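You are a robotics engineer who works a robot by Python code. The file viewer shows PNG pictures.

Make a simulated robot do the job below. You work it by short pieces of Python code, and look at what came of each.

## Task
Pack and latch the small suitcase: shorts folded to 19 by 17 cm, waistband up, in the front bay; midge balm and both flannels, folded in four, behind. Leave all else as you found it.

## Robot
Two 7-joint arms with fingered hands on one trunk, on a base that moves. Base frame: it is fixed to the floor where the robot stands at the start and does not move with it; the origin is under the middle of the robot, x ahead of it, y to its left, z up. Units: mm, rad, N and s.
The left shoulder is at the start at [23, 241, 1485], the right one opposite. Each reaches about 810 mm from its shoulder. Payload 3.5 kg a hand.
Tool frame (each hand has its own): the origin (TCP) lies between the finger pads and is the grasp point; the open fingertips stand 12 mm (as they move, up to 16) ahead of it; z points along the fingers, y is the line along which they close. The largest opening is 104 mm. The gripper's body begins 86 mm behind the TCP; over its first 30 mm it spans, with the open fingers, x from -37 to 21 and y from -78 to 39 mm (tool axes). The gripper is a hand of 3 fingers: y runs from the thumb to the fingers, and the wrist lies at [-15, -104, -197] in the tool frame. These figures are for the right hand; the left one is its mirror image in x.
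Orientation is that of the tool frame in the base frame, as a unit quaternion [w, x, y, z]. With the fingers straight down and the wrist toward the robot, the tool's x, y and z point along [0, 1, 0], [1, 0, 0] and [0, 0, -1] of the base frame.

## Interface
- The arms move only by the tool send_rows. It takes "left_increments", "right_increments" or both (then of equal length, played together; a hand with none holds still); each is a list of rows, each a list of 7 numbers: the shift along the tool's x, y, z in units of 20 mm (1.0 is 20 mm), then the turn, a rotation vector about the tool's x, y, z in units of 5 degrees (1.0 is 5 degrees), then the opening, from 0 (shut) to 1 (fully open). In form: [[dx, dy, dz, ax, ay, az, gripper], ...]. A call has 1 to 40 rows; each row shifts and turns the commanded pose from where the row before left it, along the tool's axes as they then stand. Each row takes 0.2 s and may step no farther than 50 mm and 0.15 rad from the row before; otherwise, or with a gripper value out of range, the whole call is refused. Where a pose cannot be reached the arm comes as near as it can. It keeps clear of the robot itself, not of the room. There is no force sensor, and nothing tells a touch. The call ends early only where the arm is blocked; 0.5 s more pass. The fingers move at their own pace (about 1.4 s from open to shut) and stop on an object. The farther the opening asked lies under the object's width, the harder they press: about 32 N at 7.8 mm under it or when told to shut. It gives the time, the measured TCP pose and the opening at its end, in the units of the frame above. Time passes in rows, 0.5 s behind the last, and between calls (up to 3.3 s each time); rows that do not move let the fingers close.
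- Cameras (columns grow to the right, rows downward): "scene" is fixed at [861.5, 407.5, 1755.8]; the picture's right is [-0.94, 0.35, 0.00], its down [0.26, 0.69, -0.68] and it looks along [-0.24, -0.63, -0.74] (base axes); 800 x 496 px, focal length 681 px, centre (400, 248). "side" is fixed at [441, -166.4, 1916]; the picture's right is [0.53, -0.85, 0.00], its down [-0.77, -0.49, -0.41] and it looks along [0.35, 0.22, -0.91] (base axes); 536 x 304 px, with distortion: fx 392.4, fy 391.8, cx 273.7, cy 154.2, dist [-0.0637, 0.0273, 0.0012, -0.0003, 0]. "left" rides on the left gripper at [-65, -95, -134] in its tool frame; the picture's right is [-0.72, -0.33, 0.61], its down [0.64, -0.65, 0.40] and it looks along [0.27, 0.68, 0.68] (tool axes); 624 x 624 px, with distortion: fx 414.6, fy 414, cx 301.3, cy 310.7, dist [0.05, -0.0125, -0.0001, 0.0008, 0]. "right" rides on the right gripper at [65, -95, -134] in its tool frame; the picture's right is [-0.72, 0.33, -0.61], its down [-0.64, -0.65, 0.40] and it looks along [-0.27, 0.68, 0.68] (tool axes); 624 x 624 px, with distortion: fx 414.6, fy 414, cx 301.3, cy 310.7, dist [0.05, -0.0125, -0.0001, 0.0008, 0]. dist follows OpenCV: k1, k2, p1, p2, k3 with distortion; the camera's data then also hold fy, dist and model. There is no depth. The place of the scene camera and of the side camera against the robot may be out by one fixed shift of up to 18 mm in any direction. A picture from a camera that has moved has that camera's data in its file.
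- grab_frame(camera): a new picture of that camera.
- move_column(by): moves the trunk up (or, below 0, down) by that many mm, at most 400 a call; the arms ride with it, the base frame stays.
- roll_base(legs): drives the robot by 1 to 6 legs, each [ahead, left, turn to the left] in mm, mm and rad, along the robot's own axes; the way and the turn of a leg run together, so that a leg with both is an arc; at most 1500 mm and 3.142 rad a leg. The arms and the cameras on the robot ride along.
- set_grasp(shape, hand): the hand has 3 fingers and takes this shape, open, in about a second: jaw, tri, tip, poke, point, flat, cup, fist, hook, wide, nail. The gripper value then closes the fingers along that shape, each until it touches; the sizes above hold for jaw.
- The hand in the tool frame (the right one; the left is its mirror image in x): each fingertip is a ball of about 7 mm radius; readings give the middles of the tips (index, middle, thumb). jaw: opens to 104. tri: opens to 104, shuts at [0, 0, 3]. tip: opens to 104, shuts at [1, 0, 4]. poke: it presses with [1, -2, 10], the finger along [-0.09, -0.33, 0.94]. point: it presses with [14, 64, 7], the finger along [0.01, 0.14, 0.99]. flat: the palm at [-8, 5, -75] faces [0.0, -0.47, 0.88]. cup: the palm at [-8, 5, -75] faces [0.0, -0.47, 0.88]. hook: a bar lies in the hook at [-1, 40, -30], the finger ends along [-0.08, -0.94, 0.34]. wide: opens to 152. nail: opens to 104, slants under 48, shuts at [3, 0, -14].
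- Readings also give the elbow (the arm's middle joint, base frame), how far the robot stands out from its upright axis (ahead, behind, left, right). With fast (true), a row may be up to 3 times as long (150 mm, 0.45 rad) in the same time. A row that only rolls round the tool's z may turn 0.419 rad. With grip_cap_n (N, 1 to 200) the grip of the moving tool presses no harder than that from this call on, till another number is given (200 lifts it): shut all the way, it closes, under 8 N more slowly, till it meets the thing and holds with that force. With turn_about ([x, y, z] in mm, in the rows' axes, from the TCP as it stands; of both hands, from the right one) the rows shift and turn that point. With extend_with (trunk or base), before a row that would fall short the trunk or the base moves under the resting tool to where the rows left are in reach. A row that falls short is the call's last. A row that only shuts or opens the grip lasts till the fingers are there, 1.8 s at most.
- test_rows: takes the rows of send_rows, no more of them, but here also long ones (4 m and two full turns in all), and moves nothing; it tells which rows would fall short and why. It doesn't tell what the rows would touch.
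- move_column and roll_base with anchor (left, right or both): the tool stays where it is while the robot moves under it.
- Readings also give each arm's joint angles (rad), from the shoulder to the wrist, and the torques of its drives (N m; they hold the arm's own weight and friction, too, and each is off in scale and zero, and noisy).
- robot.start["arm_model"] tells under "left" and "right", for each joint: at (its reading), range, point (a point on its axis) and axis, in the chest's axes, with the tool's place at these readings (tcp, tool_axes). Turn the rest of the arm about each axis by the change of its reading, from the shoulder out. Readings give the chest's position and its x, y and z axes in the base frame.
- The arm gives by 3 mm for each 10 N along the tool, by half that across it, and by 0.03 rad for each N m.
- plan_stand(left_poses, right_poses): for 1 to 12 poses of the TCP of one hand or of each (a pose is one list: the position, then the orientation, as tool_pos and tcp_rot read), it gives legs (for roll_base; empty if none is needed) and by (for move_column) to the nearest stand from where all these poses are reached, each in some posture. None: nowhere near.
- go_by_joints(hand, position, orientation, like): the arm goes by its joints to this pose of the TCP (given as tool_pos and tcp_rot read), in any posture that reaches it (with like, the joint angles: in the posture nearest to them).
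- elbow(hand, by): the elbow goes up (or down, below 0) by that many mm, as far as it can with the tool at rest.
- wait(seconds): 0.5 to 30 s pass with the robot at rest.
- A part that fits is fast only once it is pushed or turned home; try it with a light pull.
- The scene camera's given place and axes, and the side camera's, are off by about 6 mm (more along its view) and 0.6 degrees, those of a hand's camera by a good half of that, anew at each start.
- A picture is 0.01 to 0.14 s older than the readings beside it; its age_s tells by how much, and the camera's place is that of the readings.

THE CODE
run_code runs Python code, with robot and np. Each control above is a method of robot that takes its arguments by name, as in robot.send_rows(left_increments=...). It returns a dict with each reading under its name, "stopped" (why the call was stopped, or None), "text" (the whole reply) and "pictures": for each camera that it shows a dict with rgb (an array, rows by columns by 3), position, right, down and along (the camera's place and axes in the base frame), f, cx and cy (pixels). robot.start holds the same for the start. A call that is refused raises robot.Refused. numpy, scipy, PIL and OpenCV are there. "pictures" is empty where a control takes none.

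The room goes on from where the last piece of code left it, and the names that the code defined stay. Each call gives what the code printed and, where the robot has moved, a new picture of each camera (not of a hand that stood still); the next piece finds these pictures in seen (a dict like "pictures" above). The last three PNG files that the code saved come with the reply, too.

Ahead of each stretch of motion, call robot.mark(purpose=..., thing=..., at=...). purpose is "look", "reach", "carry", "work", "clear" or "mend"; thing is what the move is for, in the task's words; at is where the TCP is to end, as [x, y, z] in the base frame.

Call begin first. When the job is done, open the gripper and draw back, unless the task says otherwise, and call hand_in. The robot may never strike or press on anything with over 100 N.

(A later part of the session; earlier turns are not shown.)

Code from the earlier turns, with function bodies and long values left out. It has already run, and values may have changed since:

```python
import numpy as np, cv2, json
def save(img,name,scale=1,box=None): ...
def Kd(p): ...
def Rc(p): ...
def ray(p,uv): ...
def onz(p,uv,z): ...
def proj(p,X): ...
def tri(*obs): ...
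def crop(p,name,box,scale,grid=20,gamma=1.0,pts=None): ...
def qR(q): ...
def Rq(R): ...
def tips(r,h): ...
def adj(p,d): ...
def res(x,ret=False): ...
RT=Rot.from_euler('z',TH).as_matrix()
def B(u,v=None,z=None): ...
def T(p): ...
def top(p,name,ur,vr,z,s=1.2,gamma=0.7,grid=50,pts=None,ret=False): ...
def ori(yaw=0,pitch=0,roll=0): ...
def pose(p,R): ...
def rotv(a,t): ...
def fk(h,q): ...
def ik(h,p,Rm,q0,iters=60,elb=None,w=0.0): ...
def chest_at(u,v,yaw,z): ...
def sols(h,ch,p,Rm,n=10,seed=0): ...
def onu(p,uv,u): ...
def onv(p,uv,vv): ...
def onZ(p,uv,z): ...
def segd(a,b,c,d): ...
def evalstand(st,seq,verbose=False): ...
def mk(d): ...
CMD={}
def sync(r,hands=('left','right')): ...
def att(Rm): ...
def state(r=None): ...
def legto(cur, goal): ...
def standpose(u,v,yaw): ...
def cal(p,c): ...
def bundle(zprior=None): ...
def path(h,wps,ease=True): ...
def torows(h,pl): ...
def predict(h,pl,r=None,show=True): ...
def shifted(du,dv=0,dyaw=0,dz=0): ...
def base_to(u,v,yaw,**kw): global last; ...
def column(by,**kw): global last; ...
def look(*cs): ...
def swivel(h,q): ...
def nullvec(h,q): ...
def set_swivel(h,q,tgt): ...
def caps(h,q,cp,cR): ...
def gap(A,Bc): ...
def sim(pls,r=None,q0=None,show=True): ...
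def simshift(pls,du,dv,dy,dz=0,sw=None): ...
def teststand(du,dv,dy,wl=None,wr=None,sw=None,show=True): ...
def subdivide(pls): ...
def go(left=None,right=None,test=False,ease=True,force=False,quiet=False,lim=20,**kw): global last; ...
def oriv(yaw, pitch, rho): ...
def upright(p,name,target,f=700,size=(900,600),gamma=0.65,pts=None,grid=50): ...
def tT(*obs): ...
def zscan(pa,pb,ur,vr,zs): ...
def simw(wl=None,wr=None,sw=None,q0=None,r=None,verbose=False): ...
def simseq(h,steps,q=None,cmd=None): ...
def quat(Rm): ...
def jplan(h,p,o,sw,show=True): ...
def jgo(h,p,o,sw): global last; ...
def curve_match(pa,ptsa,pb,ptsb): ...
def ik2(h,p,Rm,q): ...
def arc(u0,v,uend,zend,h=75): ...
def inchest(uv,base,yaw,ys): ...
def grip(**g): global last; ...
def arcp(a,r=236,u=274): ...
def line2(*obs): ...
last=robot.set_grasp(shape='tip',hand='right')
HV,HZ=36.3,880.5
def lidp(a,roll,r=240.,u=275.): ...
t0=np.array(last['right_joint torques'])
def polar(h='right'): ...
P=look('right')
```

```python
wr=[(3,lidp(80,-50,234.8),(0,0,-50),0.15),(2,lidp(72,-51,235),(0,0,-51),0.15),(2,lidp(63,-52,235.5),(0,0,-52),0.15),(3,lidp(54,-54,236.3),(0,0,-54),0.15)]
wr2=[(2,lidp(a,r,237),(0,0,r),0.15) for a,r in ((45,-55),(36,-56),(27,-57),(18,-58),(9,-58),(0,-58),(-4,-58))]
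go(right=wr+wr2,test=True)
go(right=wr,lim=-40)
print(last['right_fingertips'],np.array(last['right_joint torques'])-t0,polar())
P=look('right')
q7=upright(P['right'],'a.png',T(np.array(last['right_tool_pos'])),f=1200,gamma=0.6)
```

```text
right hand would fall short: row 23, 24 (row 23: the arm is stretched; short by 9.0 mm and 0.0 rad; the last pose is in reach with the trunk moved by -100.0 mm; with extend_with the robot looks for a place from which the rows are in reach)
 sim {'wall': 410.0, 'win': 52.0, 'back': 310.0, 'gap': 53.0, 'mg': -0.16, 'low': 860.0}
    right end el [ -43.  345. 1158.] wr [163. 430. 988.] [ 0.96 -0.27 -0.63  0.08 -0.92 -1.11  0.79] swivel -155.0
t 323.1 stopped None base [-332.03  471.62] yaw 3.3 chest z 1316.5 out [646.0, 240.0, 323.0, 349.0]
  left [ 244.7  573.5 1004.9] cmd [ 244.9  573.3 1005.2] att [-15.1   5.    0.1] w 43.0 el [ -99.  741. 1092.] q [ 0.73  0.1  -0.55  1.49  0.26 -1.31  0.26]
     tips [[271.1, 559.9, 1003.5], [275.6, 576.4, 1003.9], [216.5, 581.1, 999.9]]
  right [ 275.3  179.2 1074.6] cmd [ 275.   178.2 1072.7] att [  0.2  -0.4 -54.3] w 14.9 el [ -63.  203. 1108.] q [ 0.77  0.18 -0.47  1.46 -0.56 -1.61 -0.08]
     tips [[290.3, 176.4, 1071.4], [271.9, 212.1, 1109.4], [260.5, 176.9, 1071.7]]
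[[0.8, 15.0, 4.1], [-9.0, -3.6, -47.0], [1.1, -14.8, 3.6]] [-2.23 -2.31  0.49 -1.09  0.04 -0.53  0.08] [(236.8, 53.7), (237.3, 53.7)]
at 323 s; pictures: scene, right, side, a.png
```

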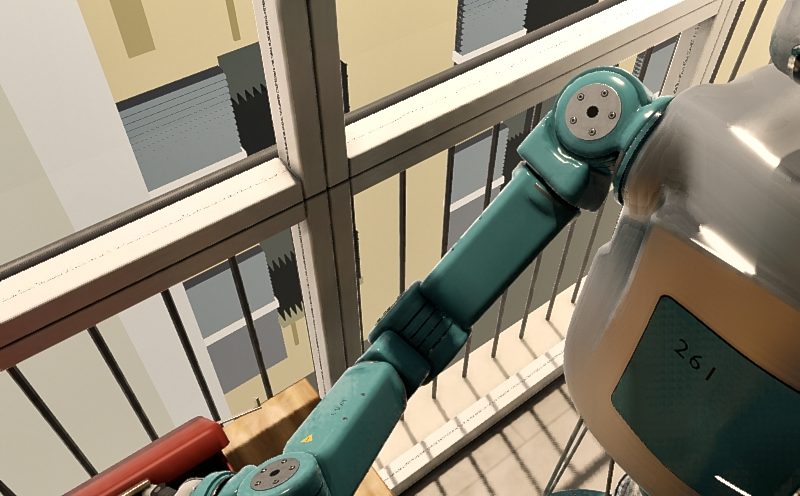

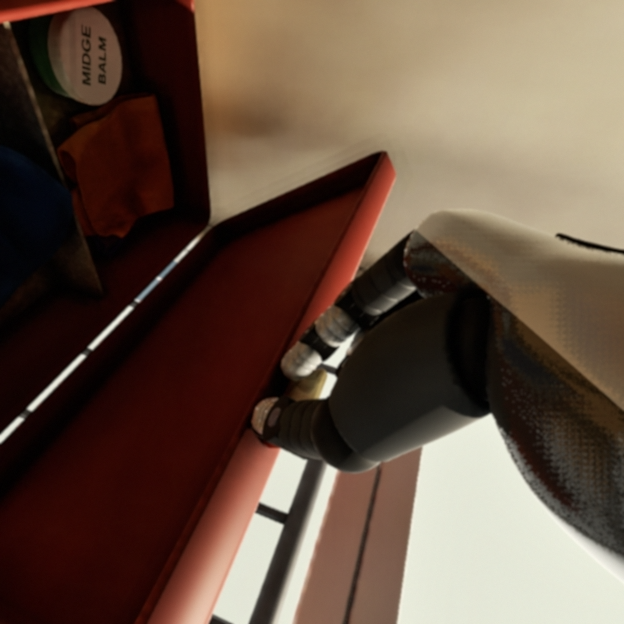

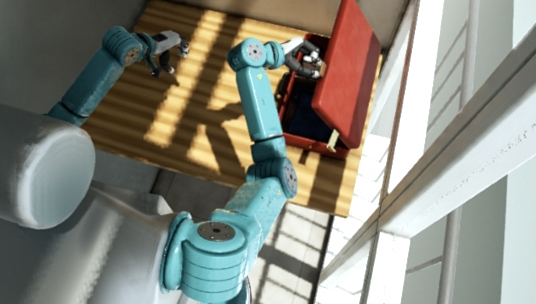

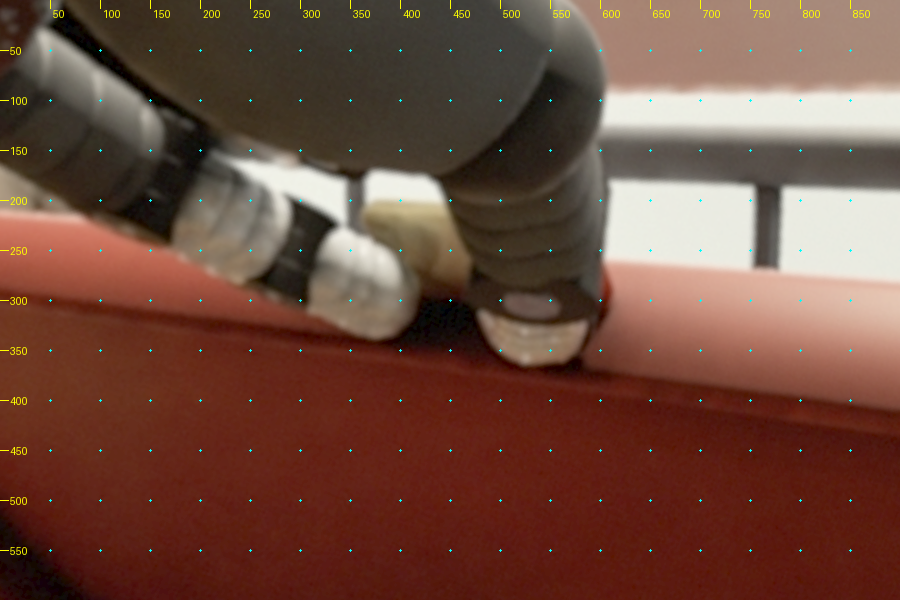

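```python
upright(P['right'],'b.png',[430,150,830],f=800,gamma=0.35)
def tipp(v,z,roll,u=275.):
    zt=ori(0,0,roll)[:,2]@RT
    return np.array([u,v,z])-3.4*zt+[0,0.3,-1.0]
wr=[(3,lidp(44,-54,236.8),(0,0,-54),0.15)]+[(2,lidp(a,r,237.3),(0,0,r),0.15) for a,r in ((34,-54),(24,-54),(15,-53))]+[(2,lidp(7,-52,237.6),(0,0,-52),0.15),(2,tipp(274.5,890,-51),(0,0,-51),0.15),(4,tipp(275.5,872,-50),(0,0,-50),0.15)]
go(right=wr,test=True)
go(right=wr)
print(np.array(last['right_joint torques'])-t0,polar())
P=look('right','left','side')
Pg1=P
q8=upright(P['right'],'a.png',T(np.array(last['right_tool_pos'])),f=1000,gamma=0.6)
crop(P['side'],'c.png',(250,20,400,190),5,gamma=0.7)
```

```text
every row is in reach
 sim {'wall': 424.0, 'win': 172.0, 'back': 310.0, 'gap': 57.0, 'mg': 0.29, 'low': 884.0}
    right end el [ -60.  297. 1113.] wr [ 171.  420. 1012.] [ 0.81 -0.11 -0.67  0.6  -0.7  -1.22  0.59] swivel 27.0
t 326.9 stopped None base [-332.03  471.62] yaw 3.3 chest z 1316.0 out [645.0, 240.0, 324.0, 301.0]
  left [ 244.1  572.3 1004.8] cmd [ 244.9  573.3 1005.2] att [-15.1   5.    0.1] w 43.0 el [ -99.  741. 1092.] q [ 0.73  0.1  -0.55  1.49  0.26 -1.31  0.26]
     tips [[270.5, 558.7, 1003.4], [275.0, 575.2, 1003.8], [215.9, 580.0, 999.8]]
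  right [273.3 280.9 875.6] cmd [275.  278.4 873.2] att [  0.2   0.  -50.6] w 14.8 el [ -50.  286. 1121.] q [ 0.87 -0.05 -0.96  0.61 -0.44 -1.28  0.66]
     tips [[288.4, 278.3, 872.4], [269.6, 311.5, 912.4], [257.2, 276.3, 876.4]]
[-2.05 -2.51 -0.18 -3.37  0.34 -0.78  0.11] [(242.2, -1.9), (240.1, -1.0)]
at 327 s; pictures: scene, right, side, b.png, a.png, c.png
```

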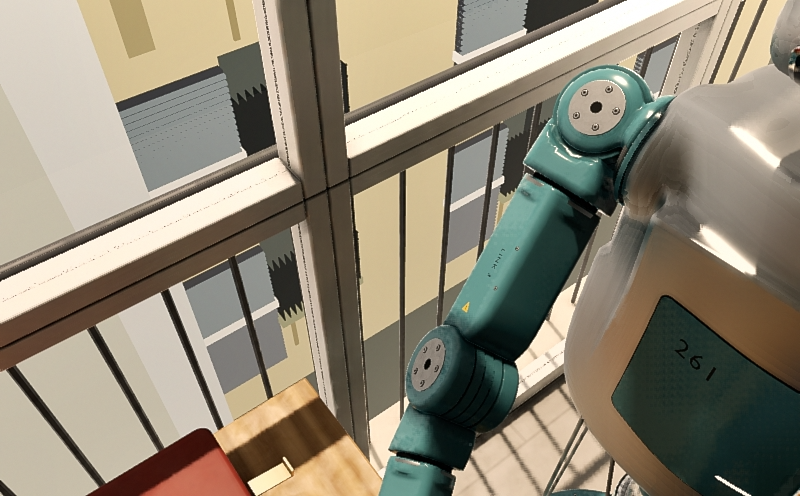

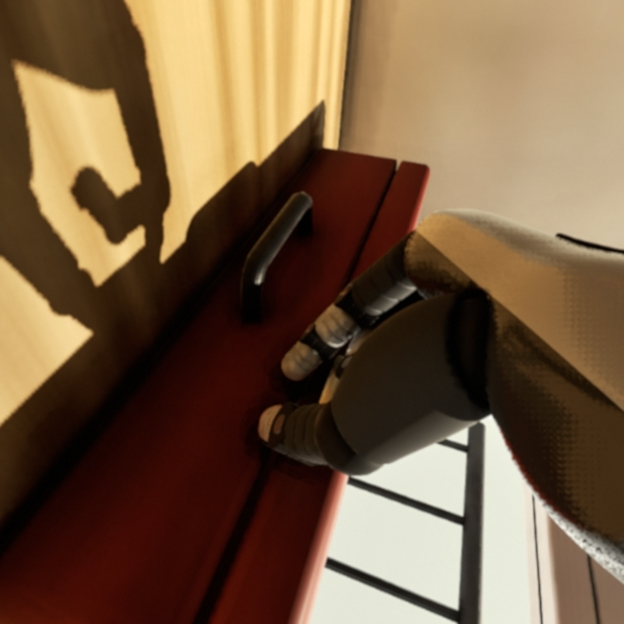

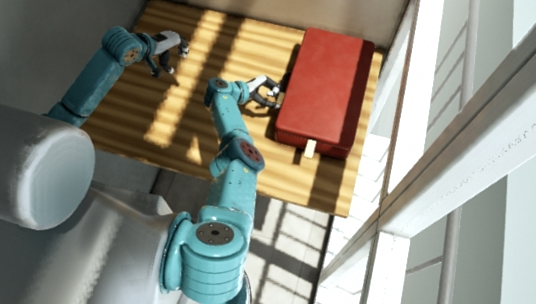

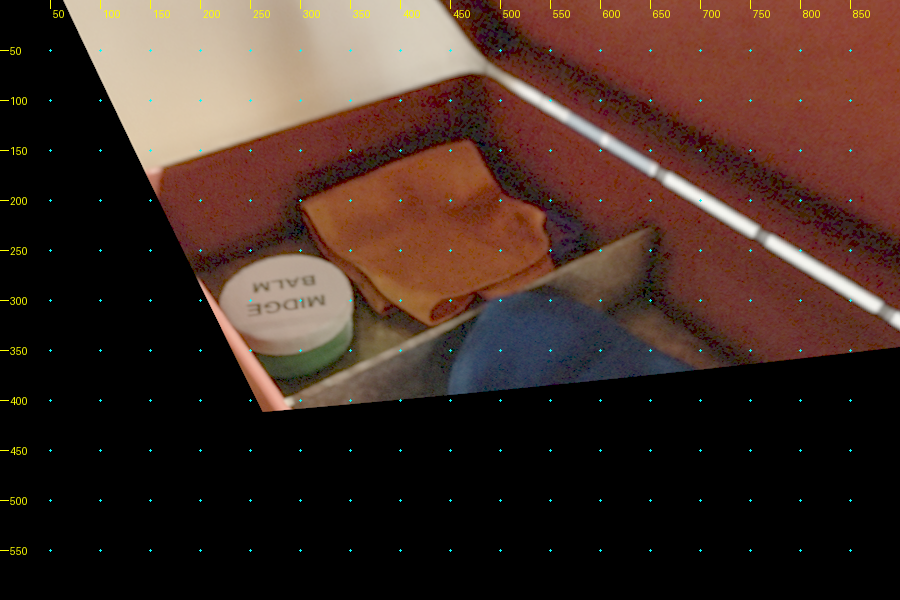

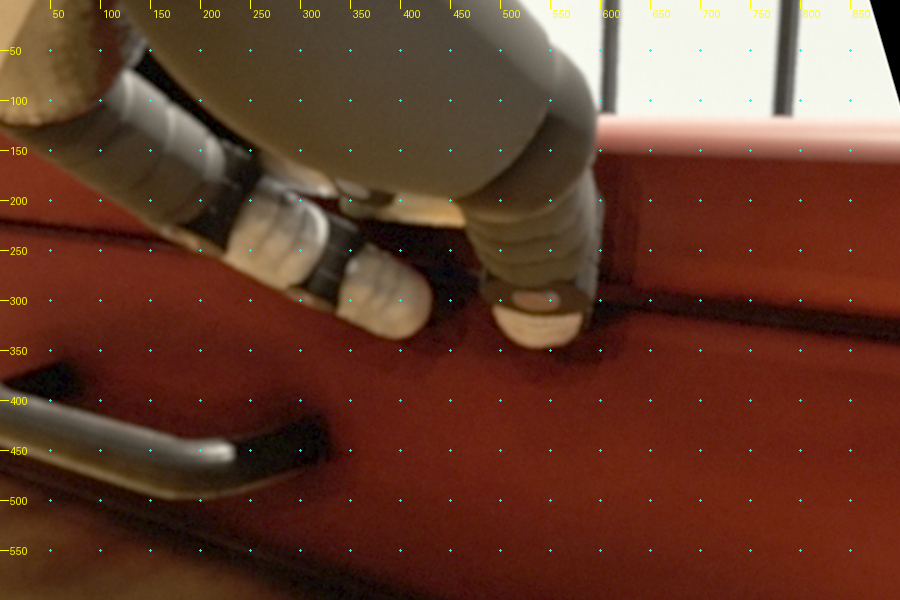

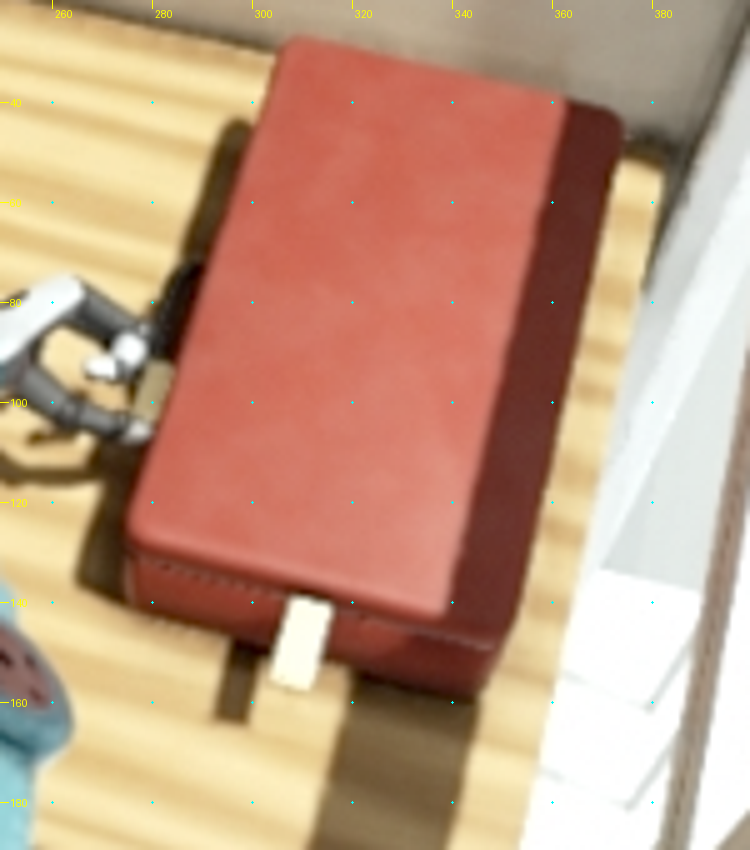

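```python
sd=Pg1['side']; sc=look('scene')['scene']
crop(sc,'a.png',(215,430,335,496),8,gamma=0.9,grid=10)
crop(sd,'b.png',(290,125,335,170),16,gamma=1.0,grid=5)
wr=[(3,[272,308,870],(0,0,-50),0.15),(5,[175,335,905],(-4,15,-35),0.15),(7,[100,200,960],(-10,42,-5),0.15),(3,[105,158,950],(-10,46,0),0.15)]
simw(wr=wr+[(3,[124,152,905],(-10,46,0),0.15),(5,[153,152,857],(-10,54,0),0.15)],verbose=2); go(right=wr,test=True)
```

```text
right 1 [274. 297. 871.] el [ -48.  311. 1132.] wr [ 169.  439. 1009.] [ 0.9  -0.13 -0.97  0.46 -0.45 -1.24  0.71] 0.1 44
right 3 [263. 315. 872.] el [ -59.  294. 1113.] wr [ 151.  449. 1012.] [ 0.83 -0.07 -0.97  0.68 -0.47 -1.33  0.76] 0.0 42
right 5 [218. 329. 887.] el [ -93.  246. 1075.] wr [  92.  450. 1027.] [ 0.66  0.08 -0.99  1.17 -0.52 -1.52  0.81] 0.1 39
right 7 [175. 335. 905.] el [-123.  217. 1055.] wr [  37.  446. 1042.] [ 0.53  0.17 -1.    1.49 -0.59 -1.64  0.88] 0.0 37
right 9 [146. 315. 923.] el [-157.  163. 1046.] wr [ -15.  404. 1051.] [ 0.41  0.35 -1.01  1.79 -0.66 -1.62  0.99] 0.0 39
right 11 [119. 269. 944.] el [-195.   95. 1059.] wr [ -60.  340. 1058.] [ 0.27  0.58 -0.98  2.04 -0.7  -1.54  1.13] 0.0 46
right 13 [102. 219. 958.] el [-232.   31. 1096.] wr [ -94.  270. 1051.] [ 0.12  0.83 -0.92  2.17 -0.79 -1.38  1.43] 0.0 60
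right 15 [101. 183. 959.] el [-251.   -3. 1130.] wr [-108.  217. 1032.] [ 0.02  0.99 -0.88  2.14 -0.93 -1.24  1.75] 0.0 77
right 17 [105. 158. 950.] el [-256.  -16. 1147.] wr [-109.  180. 1012.] [-0.02  1.06 -0.87  2.05 -1.04 -1.15  1.97] 0.0 88
right 19 [117. 153. 921.] el [-252.   -4. 1131.] wr [-97. 175. 983.] [ 0.01  0.99 -0.89  1.91 -1.09 -1.1   2.04] 0.0 86
right 21 [131. 152. 892.] el [-247.   15. 1109.] wr [-85. 175. 946.] [ 0.05  0.9  -0.91  1.73 -1.2  -1.06  2.14] 0.0 83
right 23 [146. 152. 868.] el [-238.   39. 1087.] wr [-73. 175. 907.] [ 0.1   0.79 -0.94  1.52 -1.36 -1.06  2.29] 0.0 81
right 25 [153. 152. 857.] el [-231.   51. 1078.] wr [-67. 176. 889.] [ 0.13  0.74 -0.95  1.41 -1.43 -1.07  2.36] 0.1 79
 sim {'wall': 385.0, 'win': -53.0, 'back': 310.0, 'gap': 58.0, 'mg': 0.22, 'low': 830.0}
    right end el [-231.   51. 1078.] wr [-67. 176. 889.] [ 0.13  0.74 -0.95  1.41 -1.43 -1.07  2.36] swivel 79.0
every row is in reach
 sim {'wall': 385.0, 'win': -53.0, 'back': 310.0, 'gap': 58.0, 'mg': 0.22, 'low': 880.0}
    right end el [-256.  -16. 1147.] wr [-109.  180. 1012.] [-0.02  1.06 -0.87  2.05 -1.04 -1.15  1.97] swivel 88.0
at 327 s; pictures: scene, side, a.png, b.png
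```

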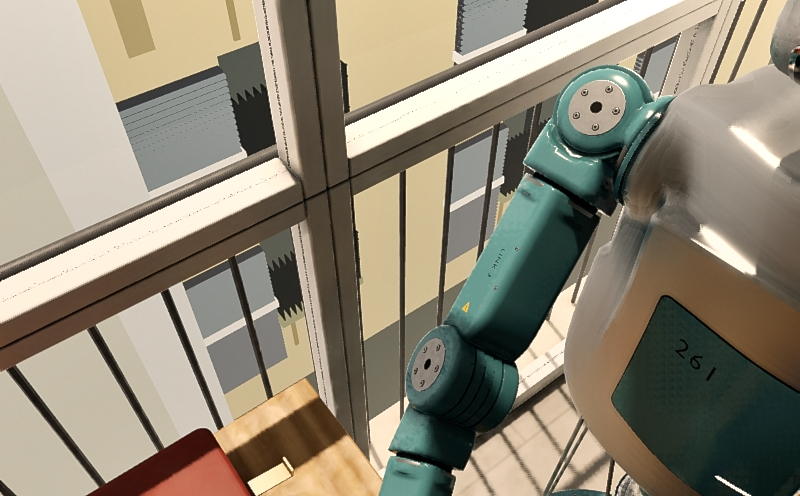

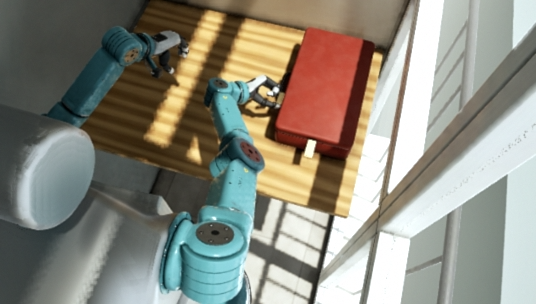

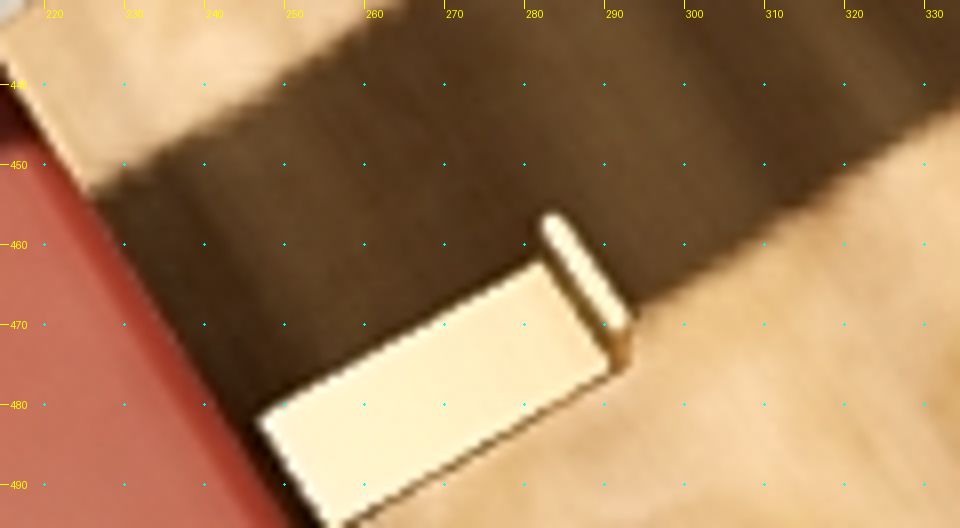

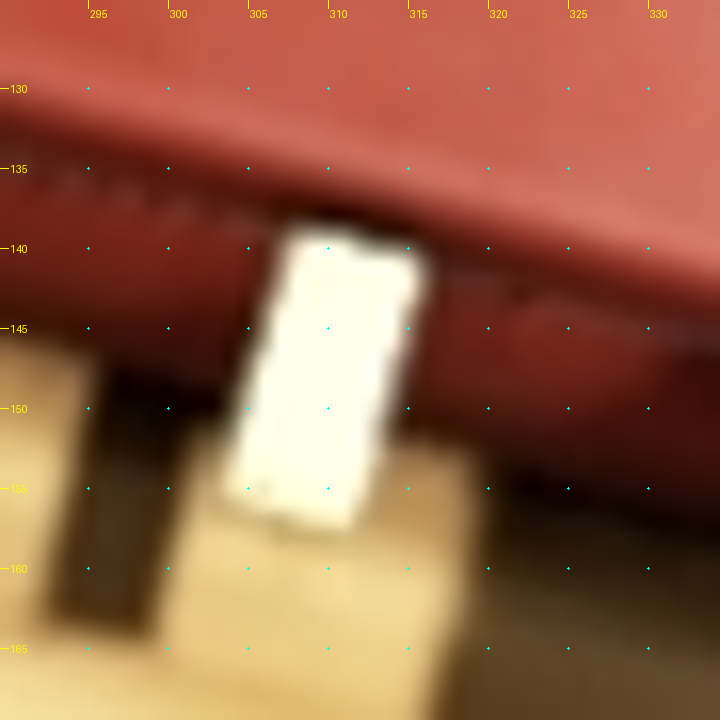

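```python
print('hinge R',tT((sc,(247,482)),(sd,(315.6,141))),'hinge L',tT((sc,(255.5,496)),(sd,(307.6,139))))
print('end R',tT((sc,(283,462)),(sd,(311.3,157.5))),'end L',tT((sc,(292,475.5)),(sd,(303.6,156))))
print('lip top R',tT((sc,(283.8,456)),(sd,(311.4,157))),'lip top L',tT((sc,(293.5,470)),(sd,(303.6,155))))
print([onZ(sd,uv,908).round(1).tolist() for uv in ((276,128),(348,143),(306,27),(374,42))])
qq=simseq('right',[[(3,[272,308,870],(0,0,-50),0.15),(4,[215,325,925],(-2,10,-38),0.15)]])
def jpath(h,q0,q1):
    cp=np.array(last['chest position']);cR=np.array(last['chest axes']).T
    for s in np.linspace(0,1,9):
        q_=q0+(q1-q0)*s; c=caps(h,q_,cp,cR); pt=fk(h,q_)[0]
        print('  tcp',T(cR@pt+cp).round(),'el',c[1][0].round(),'wr',c[3][0].round(),'cam',c[5][0].round())
qe,_=jplan('right',[108,155,945],(-8,46,0),28,False); print(qe.round(2)); jpath('right',qq,qe)
keep=list(CMD['right']); CMD['right']=[B([108,155,945]),ori(-8,46,0),0.15]
simseq('right',[[(3,[124,152,905],(-8,46,0),0.15)],[(5,[153,152,857],(-8,54,0),0.15)]],q=qe); CMD['right']=keep
```

```text
hinge R (array([163.8, 139. , 893. ]), array([0.4, 0.4])) hinge L (array([163.8, 162.3, 893.5]), array([0.9, 0.9]))
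end R (array([112.7, 139.5, 886. ]), array([0.3, 0.3])) end L (array([112.4, 161.6, 883.6]), array([0.2, 0.2]))
lip top R (array([109.1, 139.1, 898.2]), array([0., 0.])) lip top L (array([109.2, 162.2, 897. ]), array([0.6, 0.6]))
[[165.4, 258.0, 908.0], [174.9, 49.4, 908.0], [552.8, 264.2, 908.0], [553.4, 38.6, 908.0]]
 [215. 325. 925.] el [ -93.  225. 1074.] wr [  87.  439. 1069.] [ 0.65  0.14 -0.94  1.38 -0.48 -1.6   0.72] sw 39 0 {'wall': 396.0, 'win': 188.0, 'back': 310.0, 'mg': 0.22, 'low': 880.0}
[-0.43  0.26  0.08  2.02 -0.96 -0.26  1.24]
  tcp [215. 325. 925.] el [ -93.  225. 1074.] wr [  87.  439. 1069.] cam [115. 462. 973.]
  tcp [213. 330. 904.] el [-125.  217. 1054.] wr [  72.  416. 1055.] cam [105. 455. 966.]
  tcp [209. 324. 891.] el [-159.  208. 1037.] wr [  56.  388. 1041.] cam [ 96. 439. 962.]
  tcp [204. 307. 886.] el [-195.  198. 1026.] wr [  37.  355. 1028.] cam [ 84. 415. 959.]
  tcp [194. 281. 888.] el [-232.  189. 1019.] wr [  15.  320. 1015.] cam [ 69. 384. 957.]
  tcp [180. 249. 895.] el [-271.  179. 1017.] wr [ -11.  282. 1006.] cam [ 49. 349. 956.]
  tcp [161. 214. 907.] el [-309.  169. 1021.] wr [ -40.  244. 1001.] cam [ 23. 312. 958.]
  tcp [137. 182. 925.] el [-347.  159. 1030.] wr [ -72.  206. 1001.] cam [ -8. 276. 962.]
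  tcp [108. 155. 945.] el [-383.  149. 1045.] wr [-107.  170. 1007.] cam [-44. 242. 970.]
 [124. 152. 905.] el [-363.  192. 1028.] wr [-91. 167. 967.] [-0.34  0.11  0.17  1.83 -1.32 -0.06  1.49] sw 17 0 {'wall': 613.0, 'win': 118.0, 'back': 469.0, 'mg': 0.51, 'low': 931.0}
 [153. 152. 857.] el [-290.  281. 1016.] wr [-68. 168. 888.] [-0.06 -0.21  0.56  1.41 -0.88  0.51  0.7 ] sw -16 0 {'wall': 553.0, 'win': 136.0, 'back': 443.0, 'mg': 0.18, 'low': 830.0}
at 327 s; pictures: none, as the robot has not moved
```

```python
for name,mid,end in (('A',[(4,[255,300,950],(0,5,-30),0.15),(6,[190,200,960],(-8,15,-5),0.15)],(-10,30,0)),
                     ('B',[(4,[255,300,950],(0,0,-30),0.15),(6,[200,190,960],(-15,5,0),0.15)],(-18,30,0))):
    print(name)
    simseq('right',[[(3,[272,308,870],(0,0,-50),0.15)]+mid,[(5,[112,153,940],end,0.15)],[(3,[124,151,900],end,0.15)],[(6,[153,151,857],(end[0],44,0),0.15)]])
qq=simseq('right',[[(3,[272,308,870],(0,0,-50),0.15),(4,[245,305,965],(0,5,-35),0.15)]])
qe,_=jplan('right',[114,152,945],(-8,30,0),30,False); print(qe.round(2)); jpath('right',qq,qe)
keep=list(CMD['right']); CMD['right']=[B([114,152,945]),ori(-8,30,0),0.15]
simseq('right',[[(3,[124,152,900],(-8,31,0),0.15)],[(5,[153,152,857],(-8,44,0),0.15)]],q=qe); CMD['right']=keep
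```

```text
A
 [190. 200. 960.] el [-190.   70. 1076.] wr [  40.  223. 1124.] [ 0.26  0.64 -0.44  1.97 -0.02 -1.23  0.81] sw 45 0 {'wall': 396.0, 'win': 33.0, 'back': 311.0, 'mg': 0.22, 'low': 880.0}
 [112. 153. 940.] el [-321.   37. 1090.] wr [ -77.  171. 1059.] [-0.31  0.72 -0.2   2.13 -0.46 -0.8   1.19] sw 56 0 {'wall': 575.0, 'win': -1.0, 'back': 405.0, 'mg': 0.38, 'low': 983.0}
 [124. 151. 900.] el [-316.   57. 1073.] wr [ -65.  169. 1019.] [-0.26  0.64 -0.23  1.96 -0.55 -0.69  1.23] sw 52 0 {'wall': 613.0, 'win': 5.0, 'back': 465.0, 'mg': 0.42, 'low': 943.0}
 [153. 151. 857.] el [-319.  155. 1026.] wr [-59. 173. 926.] [-0.21  0.26 -0.04  1.58 -1.67 -0.29  1.98] sw 27 0 {'wall': 613.0, 'win': 26.0, 'back': 440.0, 'mg': 0.57, 'low': 861.0}
B
 [200. 190. 960.] el [-166.   97. 1069.] wr [  79.  207. 1147.] [ 0.35  0.52 -0.3   1.86  0.14 -1.38  0.7 ] sw 36 0 {'wall': 396.0, 'win': 60.0, 'back': 311.0, 'mg': 0.22, 'low': 880.0}
 [112. 153. 940.] el [-328.   83. 1058.] wr [ -73.  197. 1059.] [-0.28  0.53 -0.17  2.14 -0.53 -0.91  1.09] sw 40 0 {'wall': 584.0, 'win': 38.0, 'back': 396.0, 'mg': 0.38, 'low': 983.0}
 [124. 151. 900.] el [-321.   98. 1048.] wr [ -61.  195. 1019.] [-0.24  0.48 -0.18  1.97 -0.62 -0.79  1.16] sw 38 0 {'wall': 600.0, 'win': 50.0, 'back': 466.0, 'mg': 0.42, 'low': 943.0}
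 [153. 151. 857.] el [-313.  164. 1023.] wr [-53. 202. 926.] [-0.18  0.24 -0.11  1.58 -1.5  -0.48  1.81] sw 23 0 {'wall': 598.0, 'win': 66.0, 'back': 441.0, 'mg': 0.57, 'low': 861.0}
 [245. 305. 965.] el [ -72.  211. 1093.] wr [ 126.  406. 1126.] [ 0.73  0.19 -0.83  1.42 -0.31 -1.59  0.54] sw 39 0 {'wall': 396.0, 'win': 174.0, 'back': 310.0, 'mg': 0.22, 'low': 880.0}
[-0.34  0.34  0.09  2.14 -0.12 -0.65  0.52]
  tcp [245. 305. 965.] el [ -72.  211. 1093.] wr [ 126.  406. 1126.] cam [ 144.  435. 1029.]
  tcp [231. 309. 935.] el [-101.  201. 1070.] wr [ 109.  381. 1109.] cam [ 126.  425. 1017.]
  tcp [216. 306. 914.] el [-134.  191. 1052.] wr [  91.  353. 1093.] cam [ 108.  408. 1009.]
  tcp [202. 295. 901.] el [-168.  180. 1038.] wr [  70.  322. 1079.] cam [  90.  386. 1002.]
  tcp [187. 275. 895.] el [-204.  170. 1028.] wr [  45.  289. 1068.] cam [ 71. 360. 998.]
  tcp [172. 249. 897.] el [-242.  159. 1024.] wr [  18.  256. 1059.] cam [ 50. 330. 996.]
  tcp [154. 218. 905.] el [-279.  148. 1025.] wr [ -11.  223. 1056.] cam [ 27. 298. 998.]
  tcp [135. 184. 921.] el [-316.  137. 1031.] wr [ -43.  192. 1057.] cam [   2.  267. 1004.]
  tcp [114. 152. 945.] el [-352.  127. 1042.] wr [ -75.  163. 1064.] cam [ -25.  237. 1014.]
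 [124. 152. 900.] el [-346.  146. 1034.] wr [ -67.  164. 1015.] [-0.3   0.28  0.08  1.95 -0.2  -0.47  0.52] sw 26 0 {'wall': 613.0, 'win': 95.0, 'back': 465.0, 'mg': 0.42, 'low': 940.0}
 [153. 152. 857.] el [-319.  219. 1016.] wr [-59. 167. 926.] [-0.18  0.02  0.24  1.57 -0.56  0.08  0.63] sw 7 0 {'wall': 613.0, 'win': 116.0, 'back': 440.0, 'mg': 0.42, 'low': 861.0}
at 327 s; pictures: none, as the robot has not moved
```

```python
robot.mark(purpose='reach',thing='suitcase hasp',at=B([124,151,900]).tolist())
go(right=[(3,[272,308,871],(0,0,-50),0.15),(4,[255,302,950],(0,0,-30),0.15),(7,[200,190,962],(-15,5,0),0.15),(6,[116,153,945],(-18,30,0),0.15)])
last=robot.set_grasp(shape='poke',hand='right'); state(); print(last['right_fingertips'],last['right_width'])
P=look('right','side','scene')
Ph1=P
q9=upright(P['right'],'a.png',[150,151,880],f=1100,gamma=0.7)
```

```text
t 331.3 stopped None base [-332.03  471.62] yaw 3.3 chest z 1316.6 out [646.0, 240.0, 323.0, 501.0]
  left [ 245.5  572.2 1004.5] cmd [ 244.9  573.3 1005.2] att [-15.1   5.    0.1] w 43.0 el [ -99.  741. 1092.] q [ 0.73  0.1  -0.55  1.5   0.26 -1.31  0.26]
     tips [[271.9, 558.6, 1003.1], [276.4, 575.1, 1003.5], [217.4, 579.8, 999.5]]
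  right [113.8 151.5 945.5] cmd [116. 153. 945.] att [-17.8  29.9  -0.2] w 15.9 el [-306.   48. 1080.] q [-0.23  0.69 -0.28  2.15 -0.52 -1.    1.24]
     tips [[128.4, 147.7, 949.4], [85.8, 151.3, 984.5], [103.0, 155.8, 935.4]]
t 332.9 stopped None base [-332.03  471.62] yaw 3.3 chest z 1316.6 out [646.0, 240.0, 323.0, 501.0]
  left [ 245.5  572.1 1004.4] cmd [ 244.9  573.3 1005.2] att [-15.1   4.9   0.1] w 43.0 el [ -99.  741. 1092.] q [ 0.73  0.1  -0.55  1.5   0.26 -1.31  0.26]
     tips [[271.9, 558.5, 1002.9], [276.4, 575.0, 1003.3], [217.3, 579.8, 999.5]]
  right [114.2 151.5 945.4] cmd [116. 153. 945.] att [-17.8  29.8  -0.2] w 0.1 el [-305.   49. 1079.] q [-0.23  0.69 -0.28  2.15 -0.52 -1.    1.24]
     tips [[121.8, 150.0, 944.3], [89.6, 149.9, 981.0], [99.8, 167.4, 978.9]]
[[0.9, 6.1, 4.8], [-9.2, -2.3, -42.3], [10.6, 0.5, -38.4]] 0.1
at 333 s; pictures: scene, right, side, a.png
```

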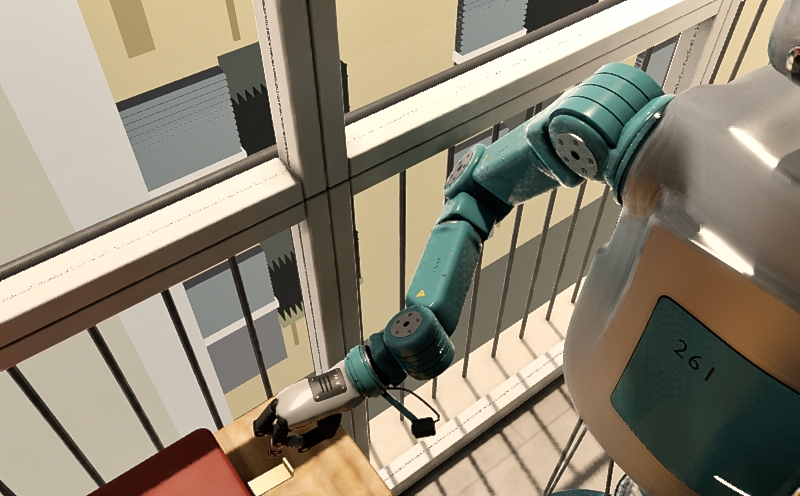

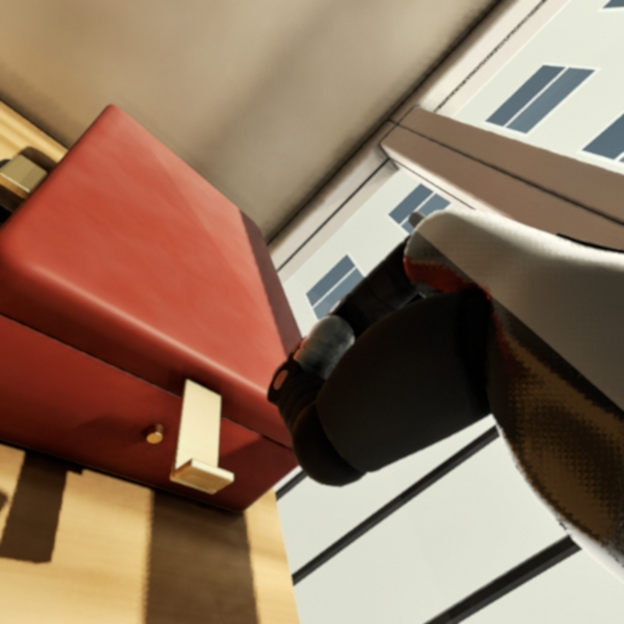

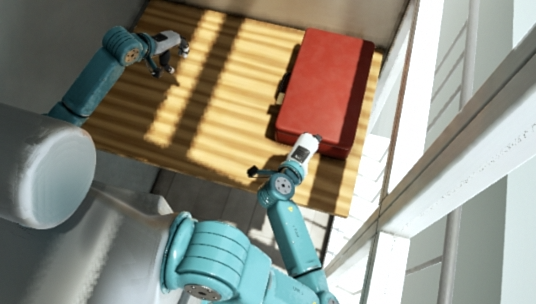

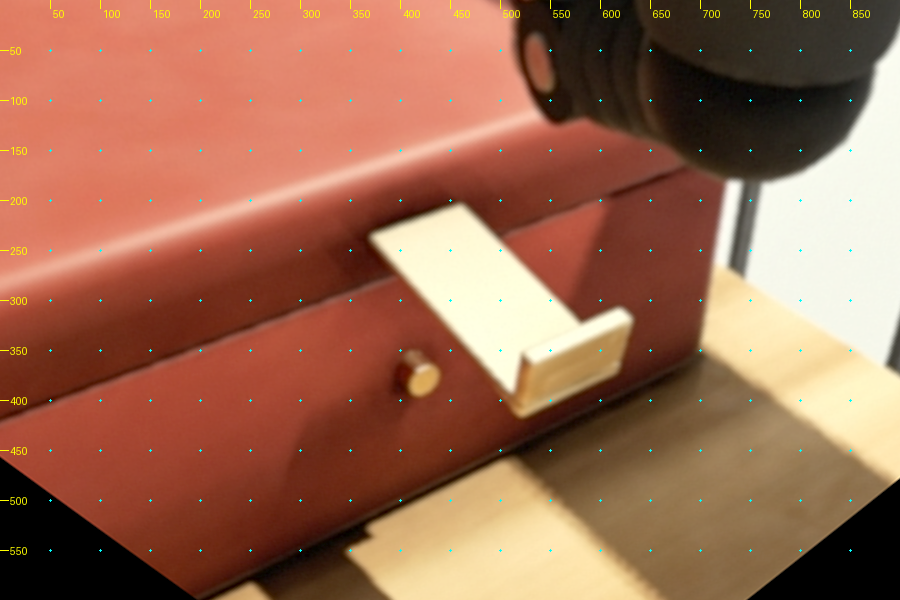

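```python
sd=Pg1['side']; sc=Ph1['scene']
print('hinge L',tT((sc,(255.5,496)),(sd,(307.6,139)),(q9,(369,236))),'hinge R',tT((sc,(247,482)),(sd,(315.6,141)),(q9,(462,203))))
print('end L bottom',tT((sc,(292,476)),(q9,(520,417))),'lip top L',tT((sc,(293.5,470)),(q9,(535,362))),'lip top R',tT((sc,(284.5,456)),(q9,(632,316))))
print('stud face',[onu(q9,(424,378),u).round(1).tolist() for u in (158,161,164)],'stud base',[onu(q9,(412,360),u).round(1).tolist() for u in (167,170)])
print('seam',[onu(q9,uv,u).round(1).tolist() for uv in ((380,280),(520,232)) for u in (167,170)],'foot',[onZ(q9,uv,803).round(1).tolist() for uv in ((400,505),(650,380))])
print(swivel('right',np.array(last['right_joint angles'])))
for sw in (None,32):
    print(sw); simseq('right',([('sw',sw)] if sw else [])+[[(4,[124,151,900],(-18,30,0),1)],[(3,[135,151,868],(-18,36,0),1)],[(3,[153,151,857],(-18,42,0),1)]])
```

```text
hinge L (array([163.8, 162.3, 893.2]), array([0.9, 0.8, 0.1])) hinge R (array([163.6, 138.9, 893.4]), array([0.5, 0.5, 0.4]))
end L bottom (array([112.2, 160.7, 879.1]), array([0.3, 0.3])) lip top L (array([108.4, 161.5, 894.8]), array([0.2, 0.2])) lip top R (array([108.1, 138.6, 895.8]), array([0.1, 0.1]))
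stud face [[158.0, 152.8, 853.9], [161.0, 150.9, 850.9], [164.0, 149.0, 848.0]] stud base [[167.0, 150.4, 852.2], [170.0, 148.5, 849.4]]
seam [[167.0, 158.3, 878.5], [170.0, 156.5, 876.2], [167.0, 118.8, 877.3], [170.0, 116.4, 874.9]] foot [[169.5, 153.7, 803.0], [170.4, 62.8, 803.0]]
(np.float64(50.8509447243348), np.float64(240.58567189982577))
None
 [124. 151. 900.] el [-304.   66. 1065.] wr [ -61.  195. 1019.] [-0.2   0.61 -0.31  1.97 -0.64 -0.88  1.32] sw 48 0 {'wall': 600.0, 'win': 14.0, 'back': 466.0, 'mg': 0.4, 'low': 943.0}
 [135. 151. 868.] el [-308.   97. 1047.] wr [-60. 199. 966.] [-0.19  0.49 -0.31  1.77 -0.97 -0.72  1.53] sw 42 0 {'wall': 600.0, 'win': 37.0, 'back': 456.0, 'mg': 0.59, 'low': 895.0}
 [153. 151. 857.] el [-298.  119. 1036.] wr [-51. 201. 934.] [-0.14  0.42 -0.3   1.6  -1.28 -0.66  1.78] sw 37 0 {'wall': 598.0, 'win': 66.0, 'back': 440.0, 'mg': 0.78, 'low': 867.0}
32
('sw', 32) [116. 153. 945.] el [-334.  108. 1046.] wr [ -69.  196. 1066.] [-0.28  0.43 -0.08  2.15 -0.47 -0.87  0.93] sw 33 0 None
 [124. 151. 900.] el [-331.  127. 1037.] wr [ -61.  195. 1019.] [-0.26  0.36 -0.09  1.97 -0.58 -0.72  1.  ] sw 29 0 {'wall': 600.0, 'win': 76.0, 'back': 466.0, 'mg': 0.4, 'low': 943.0}
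 [135. 151. 868.] el [-331.  162. 1026.] wr [-60. 199. 966.] [-0.24  0.23 -0.05  1.77 -0.94 -0.49  1.25] sw 22 0 {'wall': 600.0, 'win': 100.0, 'back': 456.0, 'mg': 0.59, 'low': 895.0}
 [153. 151. 857.] el [-313.  163. 1023.] wr [-51. 201. 934.] [-0.18  0.24 -0.1   1.6  -1.38 -0.47  1.69] sw 23 0 {'wall': 598.0, 'win': 124.0, 'back': 440.0, 'mg': 0.62, 'low': 867.0}
at 333 s; pictures: none, as the robot has not moved
```

```python
CMD['right'][2]=1.0
HU,HVv,HZz=163.7,150.6,893.
tipt=np.array([1.2,4.,4.3])
def hasp(phi,pitch,s=38.,d=8.5,yaw=-18):
    f=np.radians(phi); c=np.array([HU-s*np.sin(f)-d*np.cos(f),HVv,HZz-s*np.cos(f)+d*np.sin(f)])
    return c-(ori(yaw,pitch,0)@tipt)@RT
go(right=[(4,hasp(77.5,30,d=19),(-18,30,0),1.0)],lim=5)
print(last['right_fingertips'],T(tips(last,'right'))[0])
t1=np.array(last['right_joint torques'])
P=look('right','scene')
q10=upright(P['right'],'a.png',[140,151,880],f=1100,gamma=0.7)
crop(P['scene'],'b.png',(215,400,355,496),7,gamma=0.9,grid=10)
```

```text
t 334.3 stopped None base [-332.03  471.62] yaw 3.3 chest z 1316.6 out [646.0, 240.0, 323.0, 485.0]
  left [ 245.5  572.1 1004.4] cmd [ 244.9  573.3 1005.2] att [-15.1   4.9   0.1] w 43.0 el [ -99.  741. 1092.] q [ 0.73  0.1  -0.55  1.5   0.26 -1.31  0.26]
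     tips [[271.9, 558.5, 1002.9], [276.4, 575.0, 1003.3], [217.3, 579.8, 999.5]]
  right [115.  149.  905.8] cmd [116.8 151.2 905. ] att [-17.8  29.8  -0.3] w 0.1 el [-314.   59. 1070.] q [-0.24  0.63 -0.29  2.02 -0.63 -0.89  1.31]
     tips [[118.0, 149.8, 904.0], [86.7, 149.0, 944.0], [95.0, 161.7, 939.7]]
[[1.7, 1.3, 2.8], [-8.9, -4.4, -46.5], [5.8, -3.1, -40.9]] [117.96 149.79 904.01]
at 334 s; pictures: scene, right, side, a.png, b.png
```

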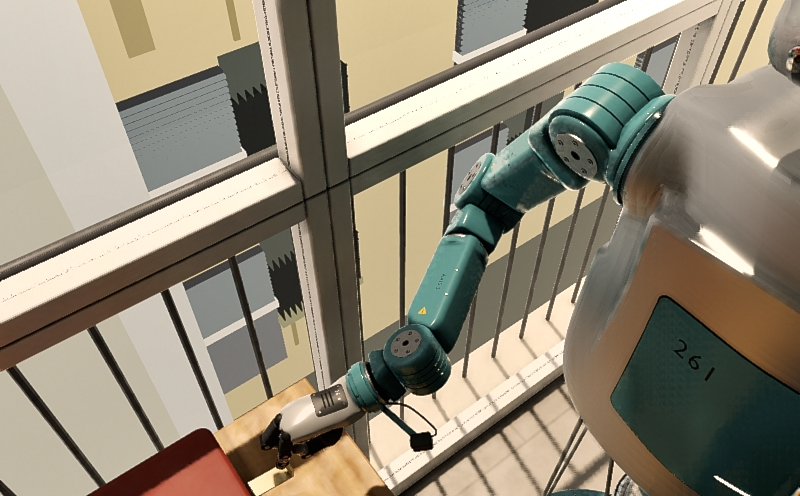

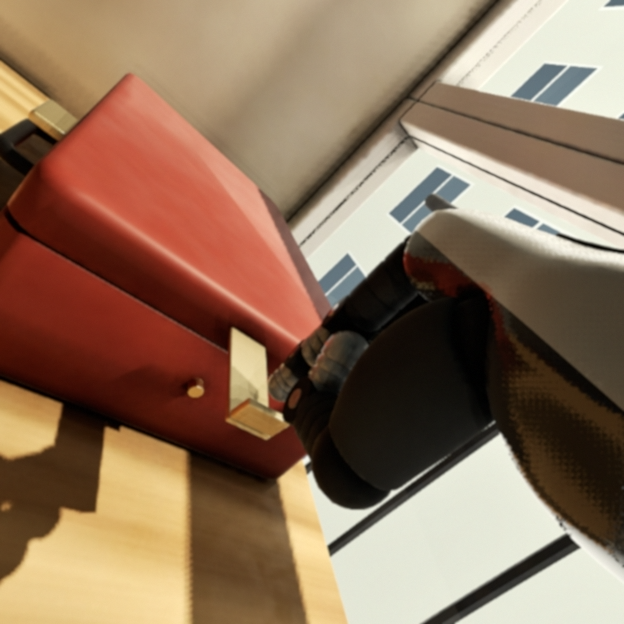

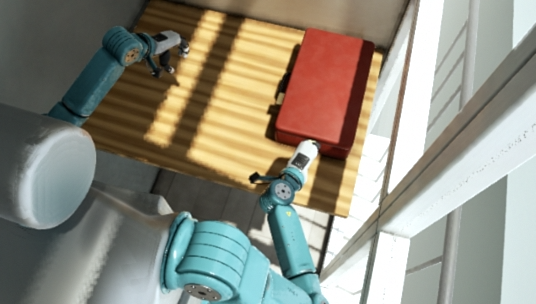

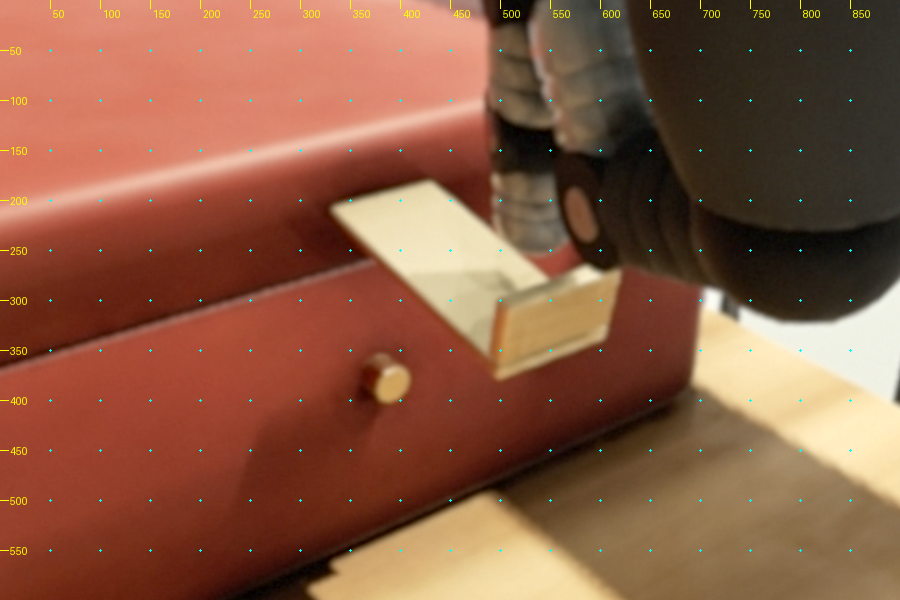

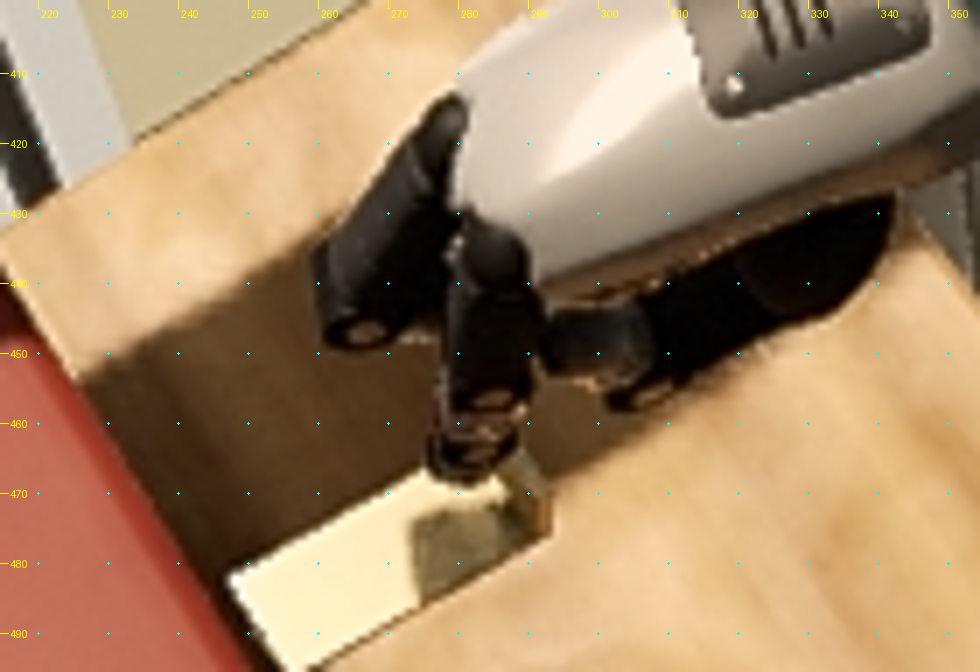

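```python
tipt=np.array([1.7,1.3,2.8]); off=np.array([0.8,1.5,-0.7])
robot.mark(purpose='work',thing='suitcase hasp',at=B(hasp(0,42)).tolist())
wr=[(2,hasp(77,31)+off,(-18,31,0),1.)]+[(2,hasp(f,p)+off,(-18,p,0),1.) for f,p in ((60,33),(42,36),(25,39))]+[(3,hasp(8,42)+off,(-18,42,0),1.)]
go(right=wr,lim=5)
print(last['right_fingertips'],T(tips(last,'right'))[0],np.array(last['right_joint torques'])-t1)
P=look('right','scene','side')
Ph2=P
q11=upright(P['right'],'a.png',[160,151,865],f=1300,gamma=0.7)
crop(P['side'],'b.png',(260,100,370,190),8,gamma=0.8,grid=10)
```

```text
t 336.7 stopped None base [-332.03  471.62] yaw 3.3 chest z 1316.8 out [646.0, 240.0, 323.0, 428.0]
  left [ 245.4  572.2 1004.5] cmd [ 244.9  573.3 1005.2] att [-15.1   4.9   0.1] w 43.0 el [ -99.  741. 1092.] q [ 0.73  0.1  -0.55  1.5   0.26 -1.31  0.26]
     tips [[271.8, 558.5, 1003.0], [276.3, 575.0, 1003.4], [217.2, 579.8, 999.6]]
  right [144.5 149.9 857.6] cmd [147.6 151.4 857.1] att [-17.5  41.6  -0.5] w 0.1 el [-303.  117. 1037.] q [-0.16  0.43 -0.31  1.63 -1.26 -0.67  1.76]
     tips [[147.0, 151.2, 855.1], [109.4, 152.1, 889.5], [118.3, 164.6, 886.1]]
[[2.0, -0.2, 3.1], [-8.9, -4.4, -46.5], [5.8, -3.1, -40.9]] [146.96 151.23 855.14] [ 0.59 -0.82 -0.66  0.13 -0.03 -0.4   0.07]
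at 337 s; pictures: scene, right, side, a.png, b.png
```

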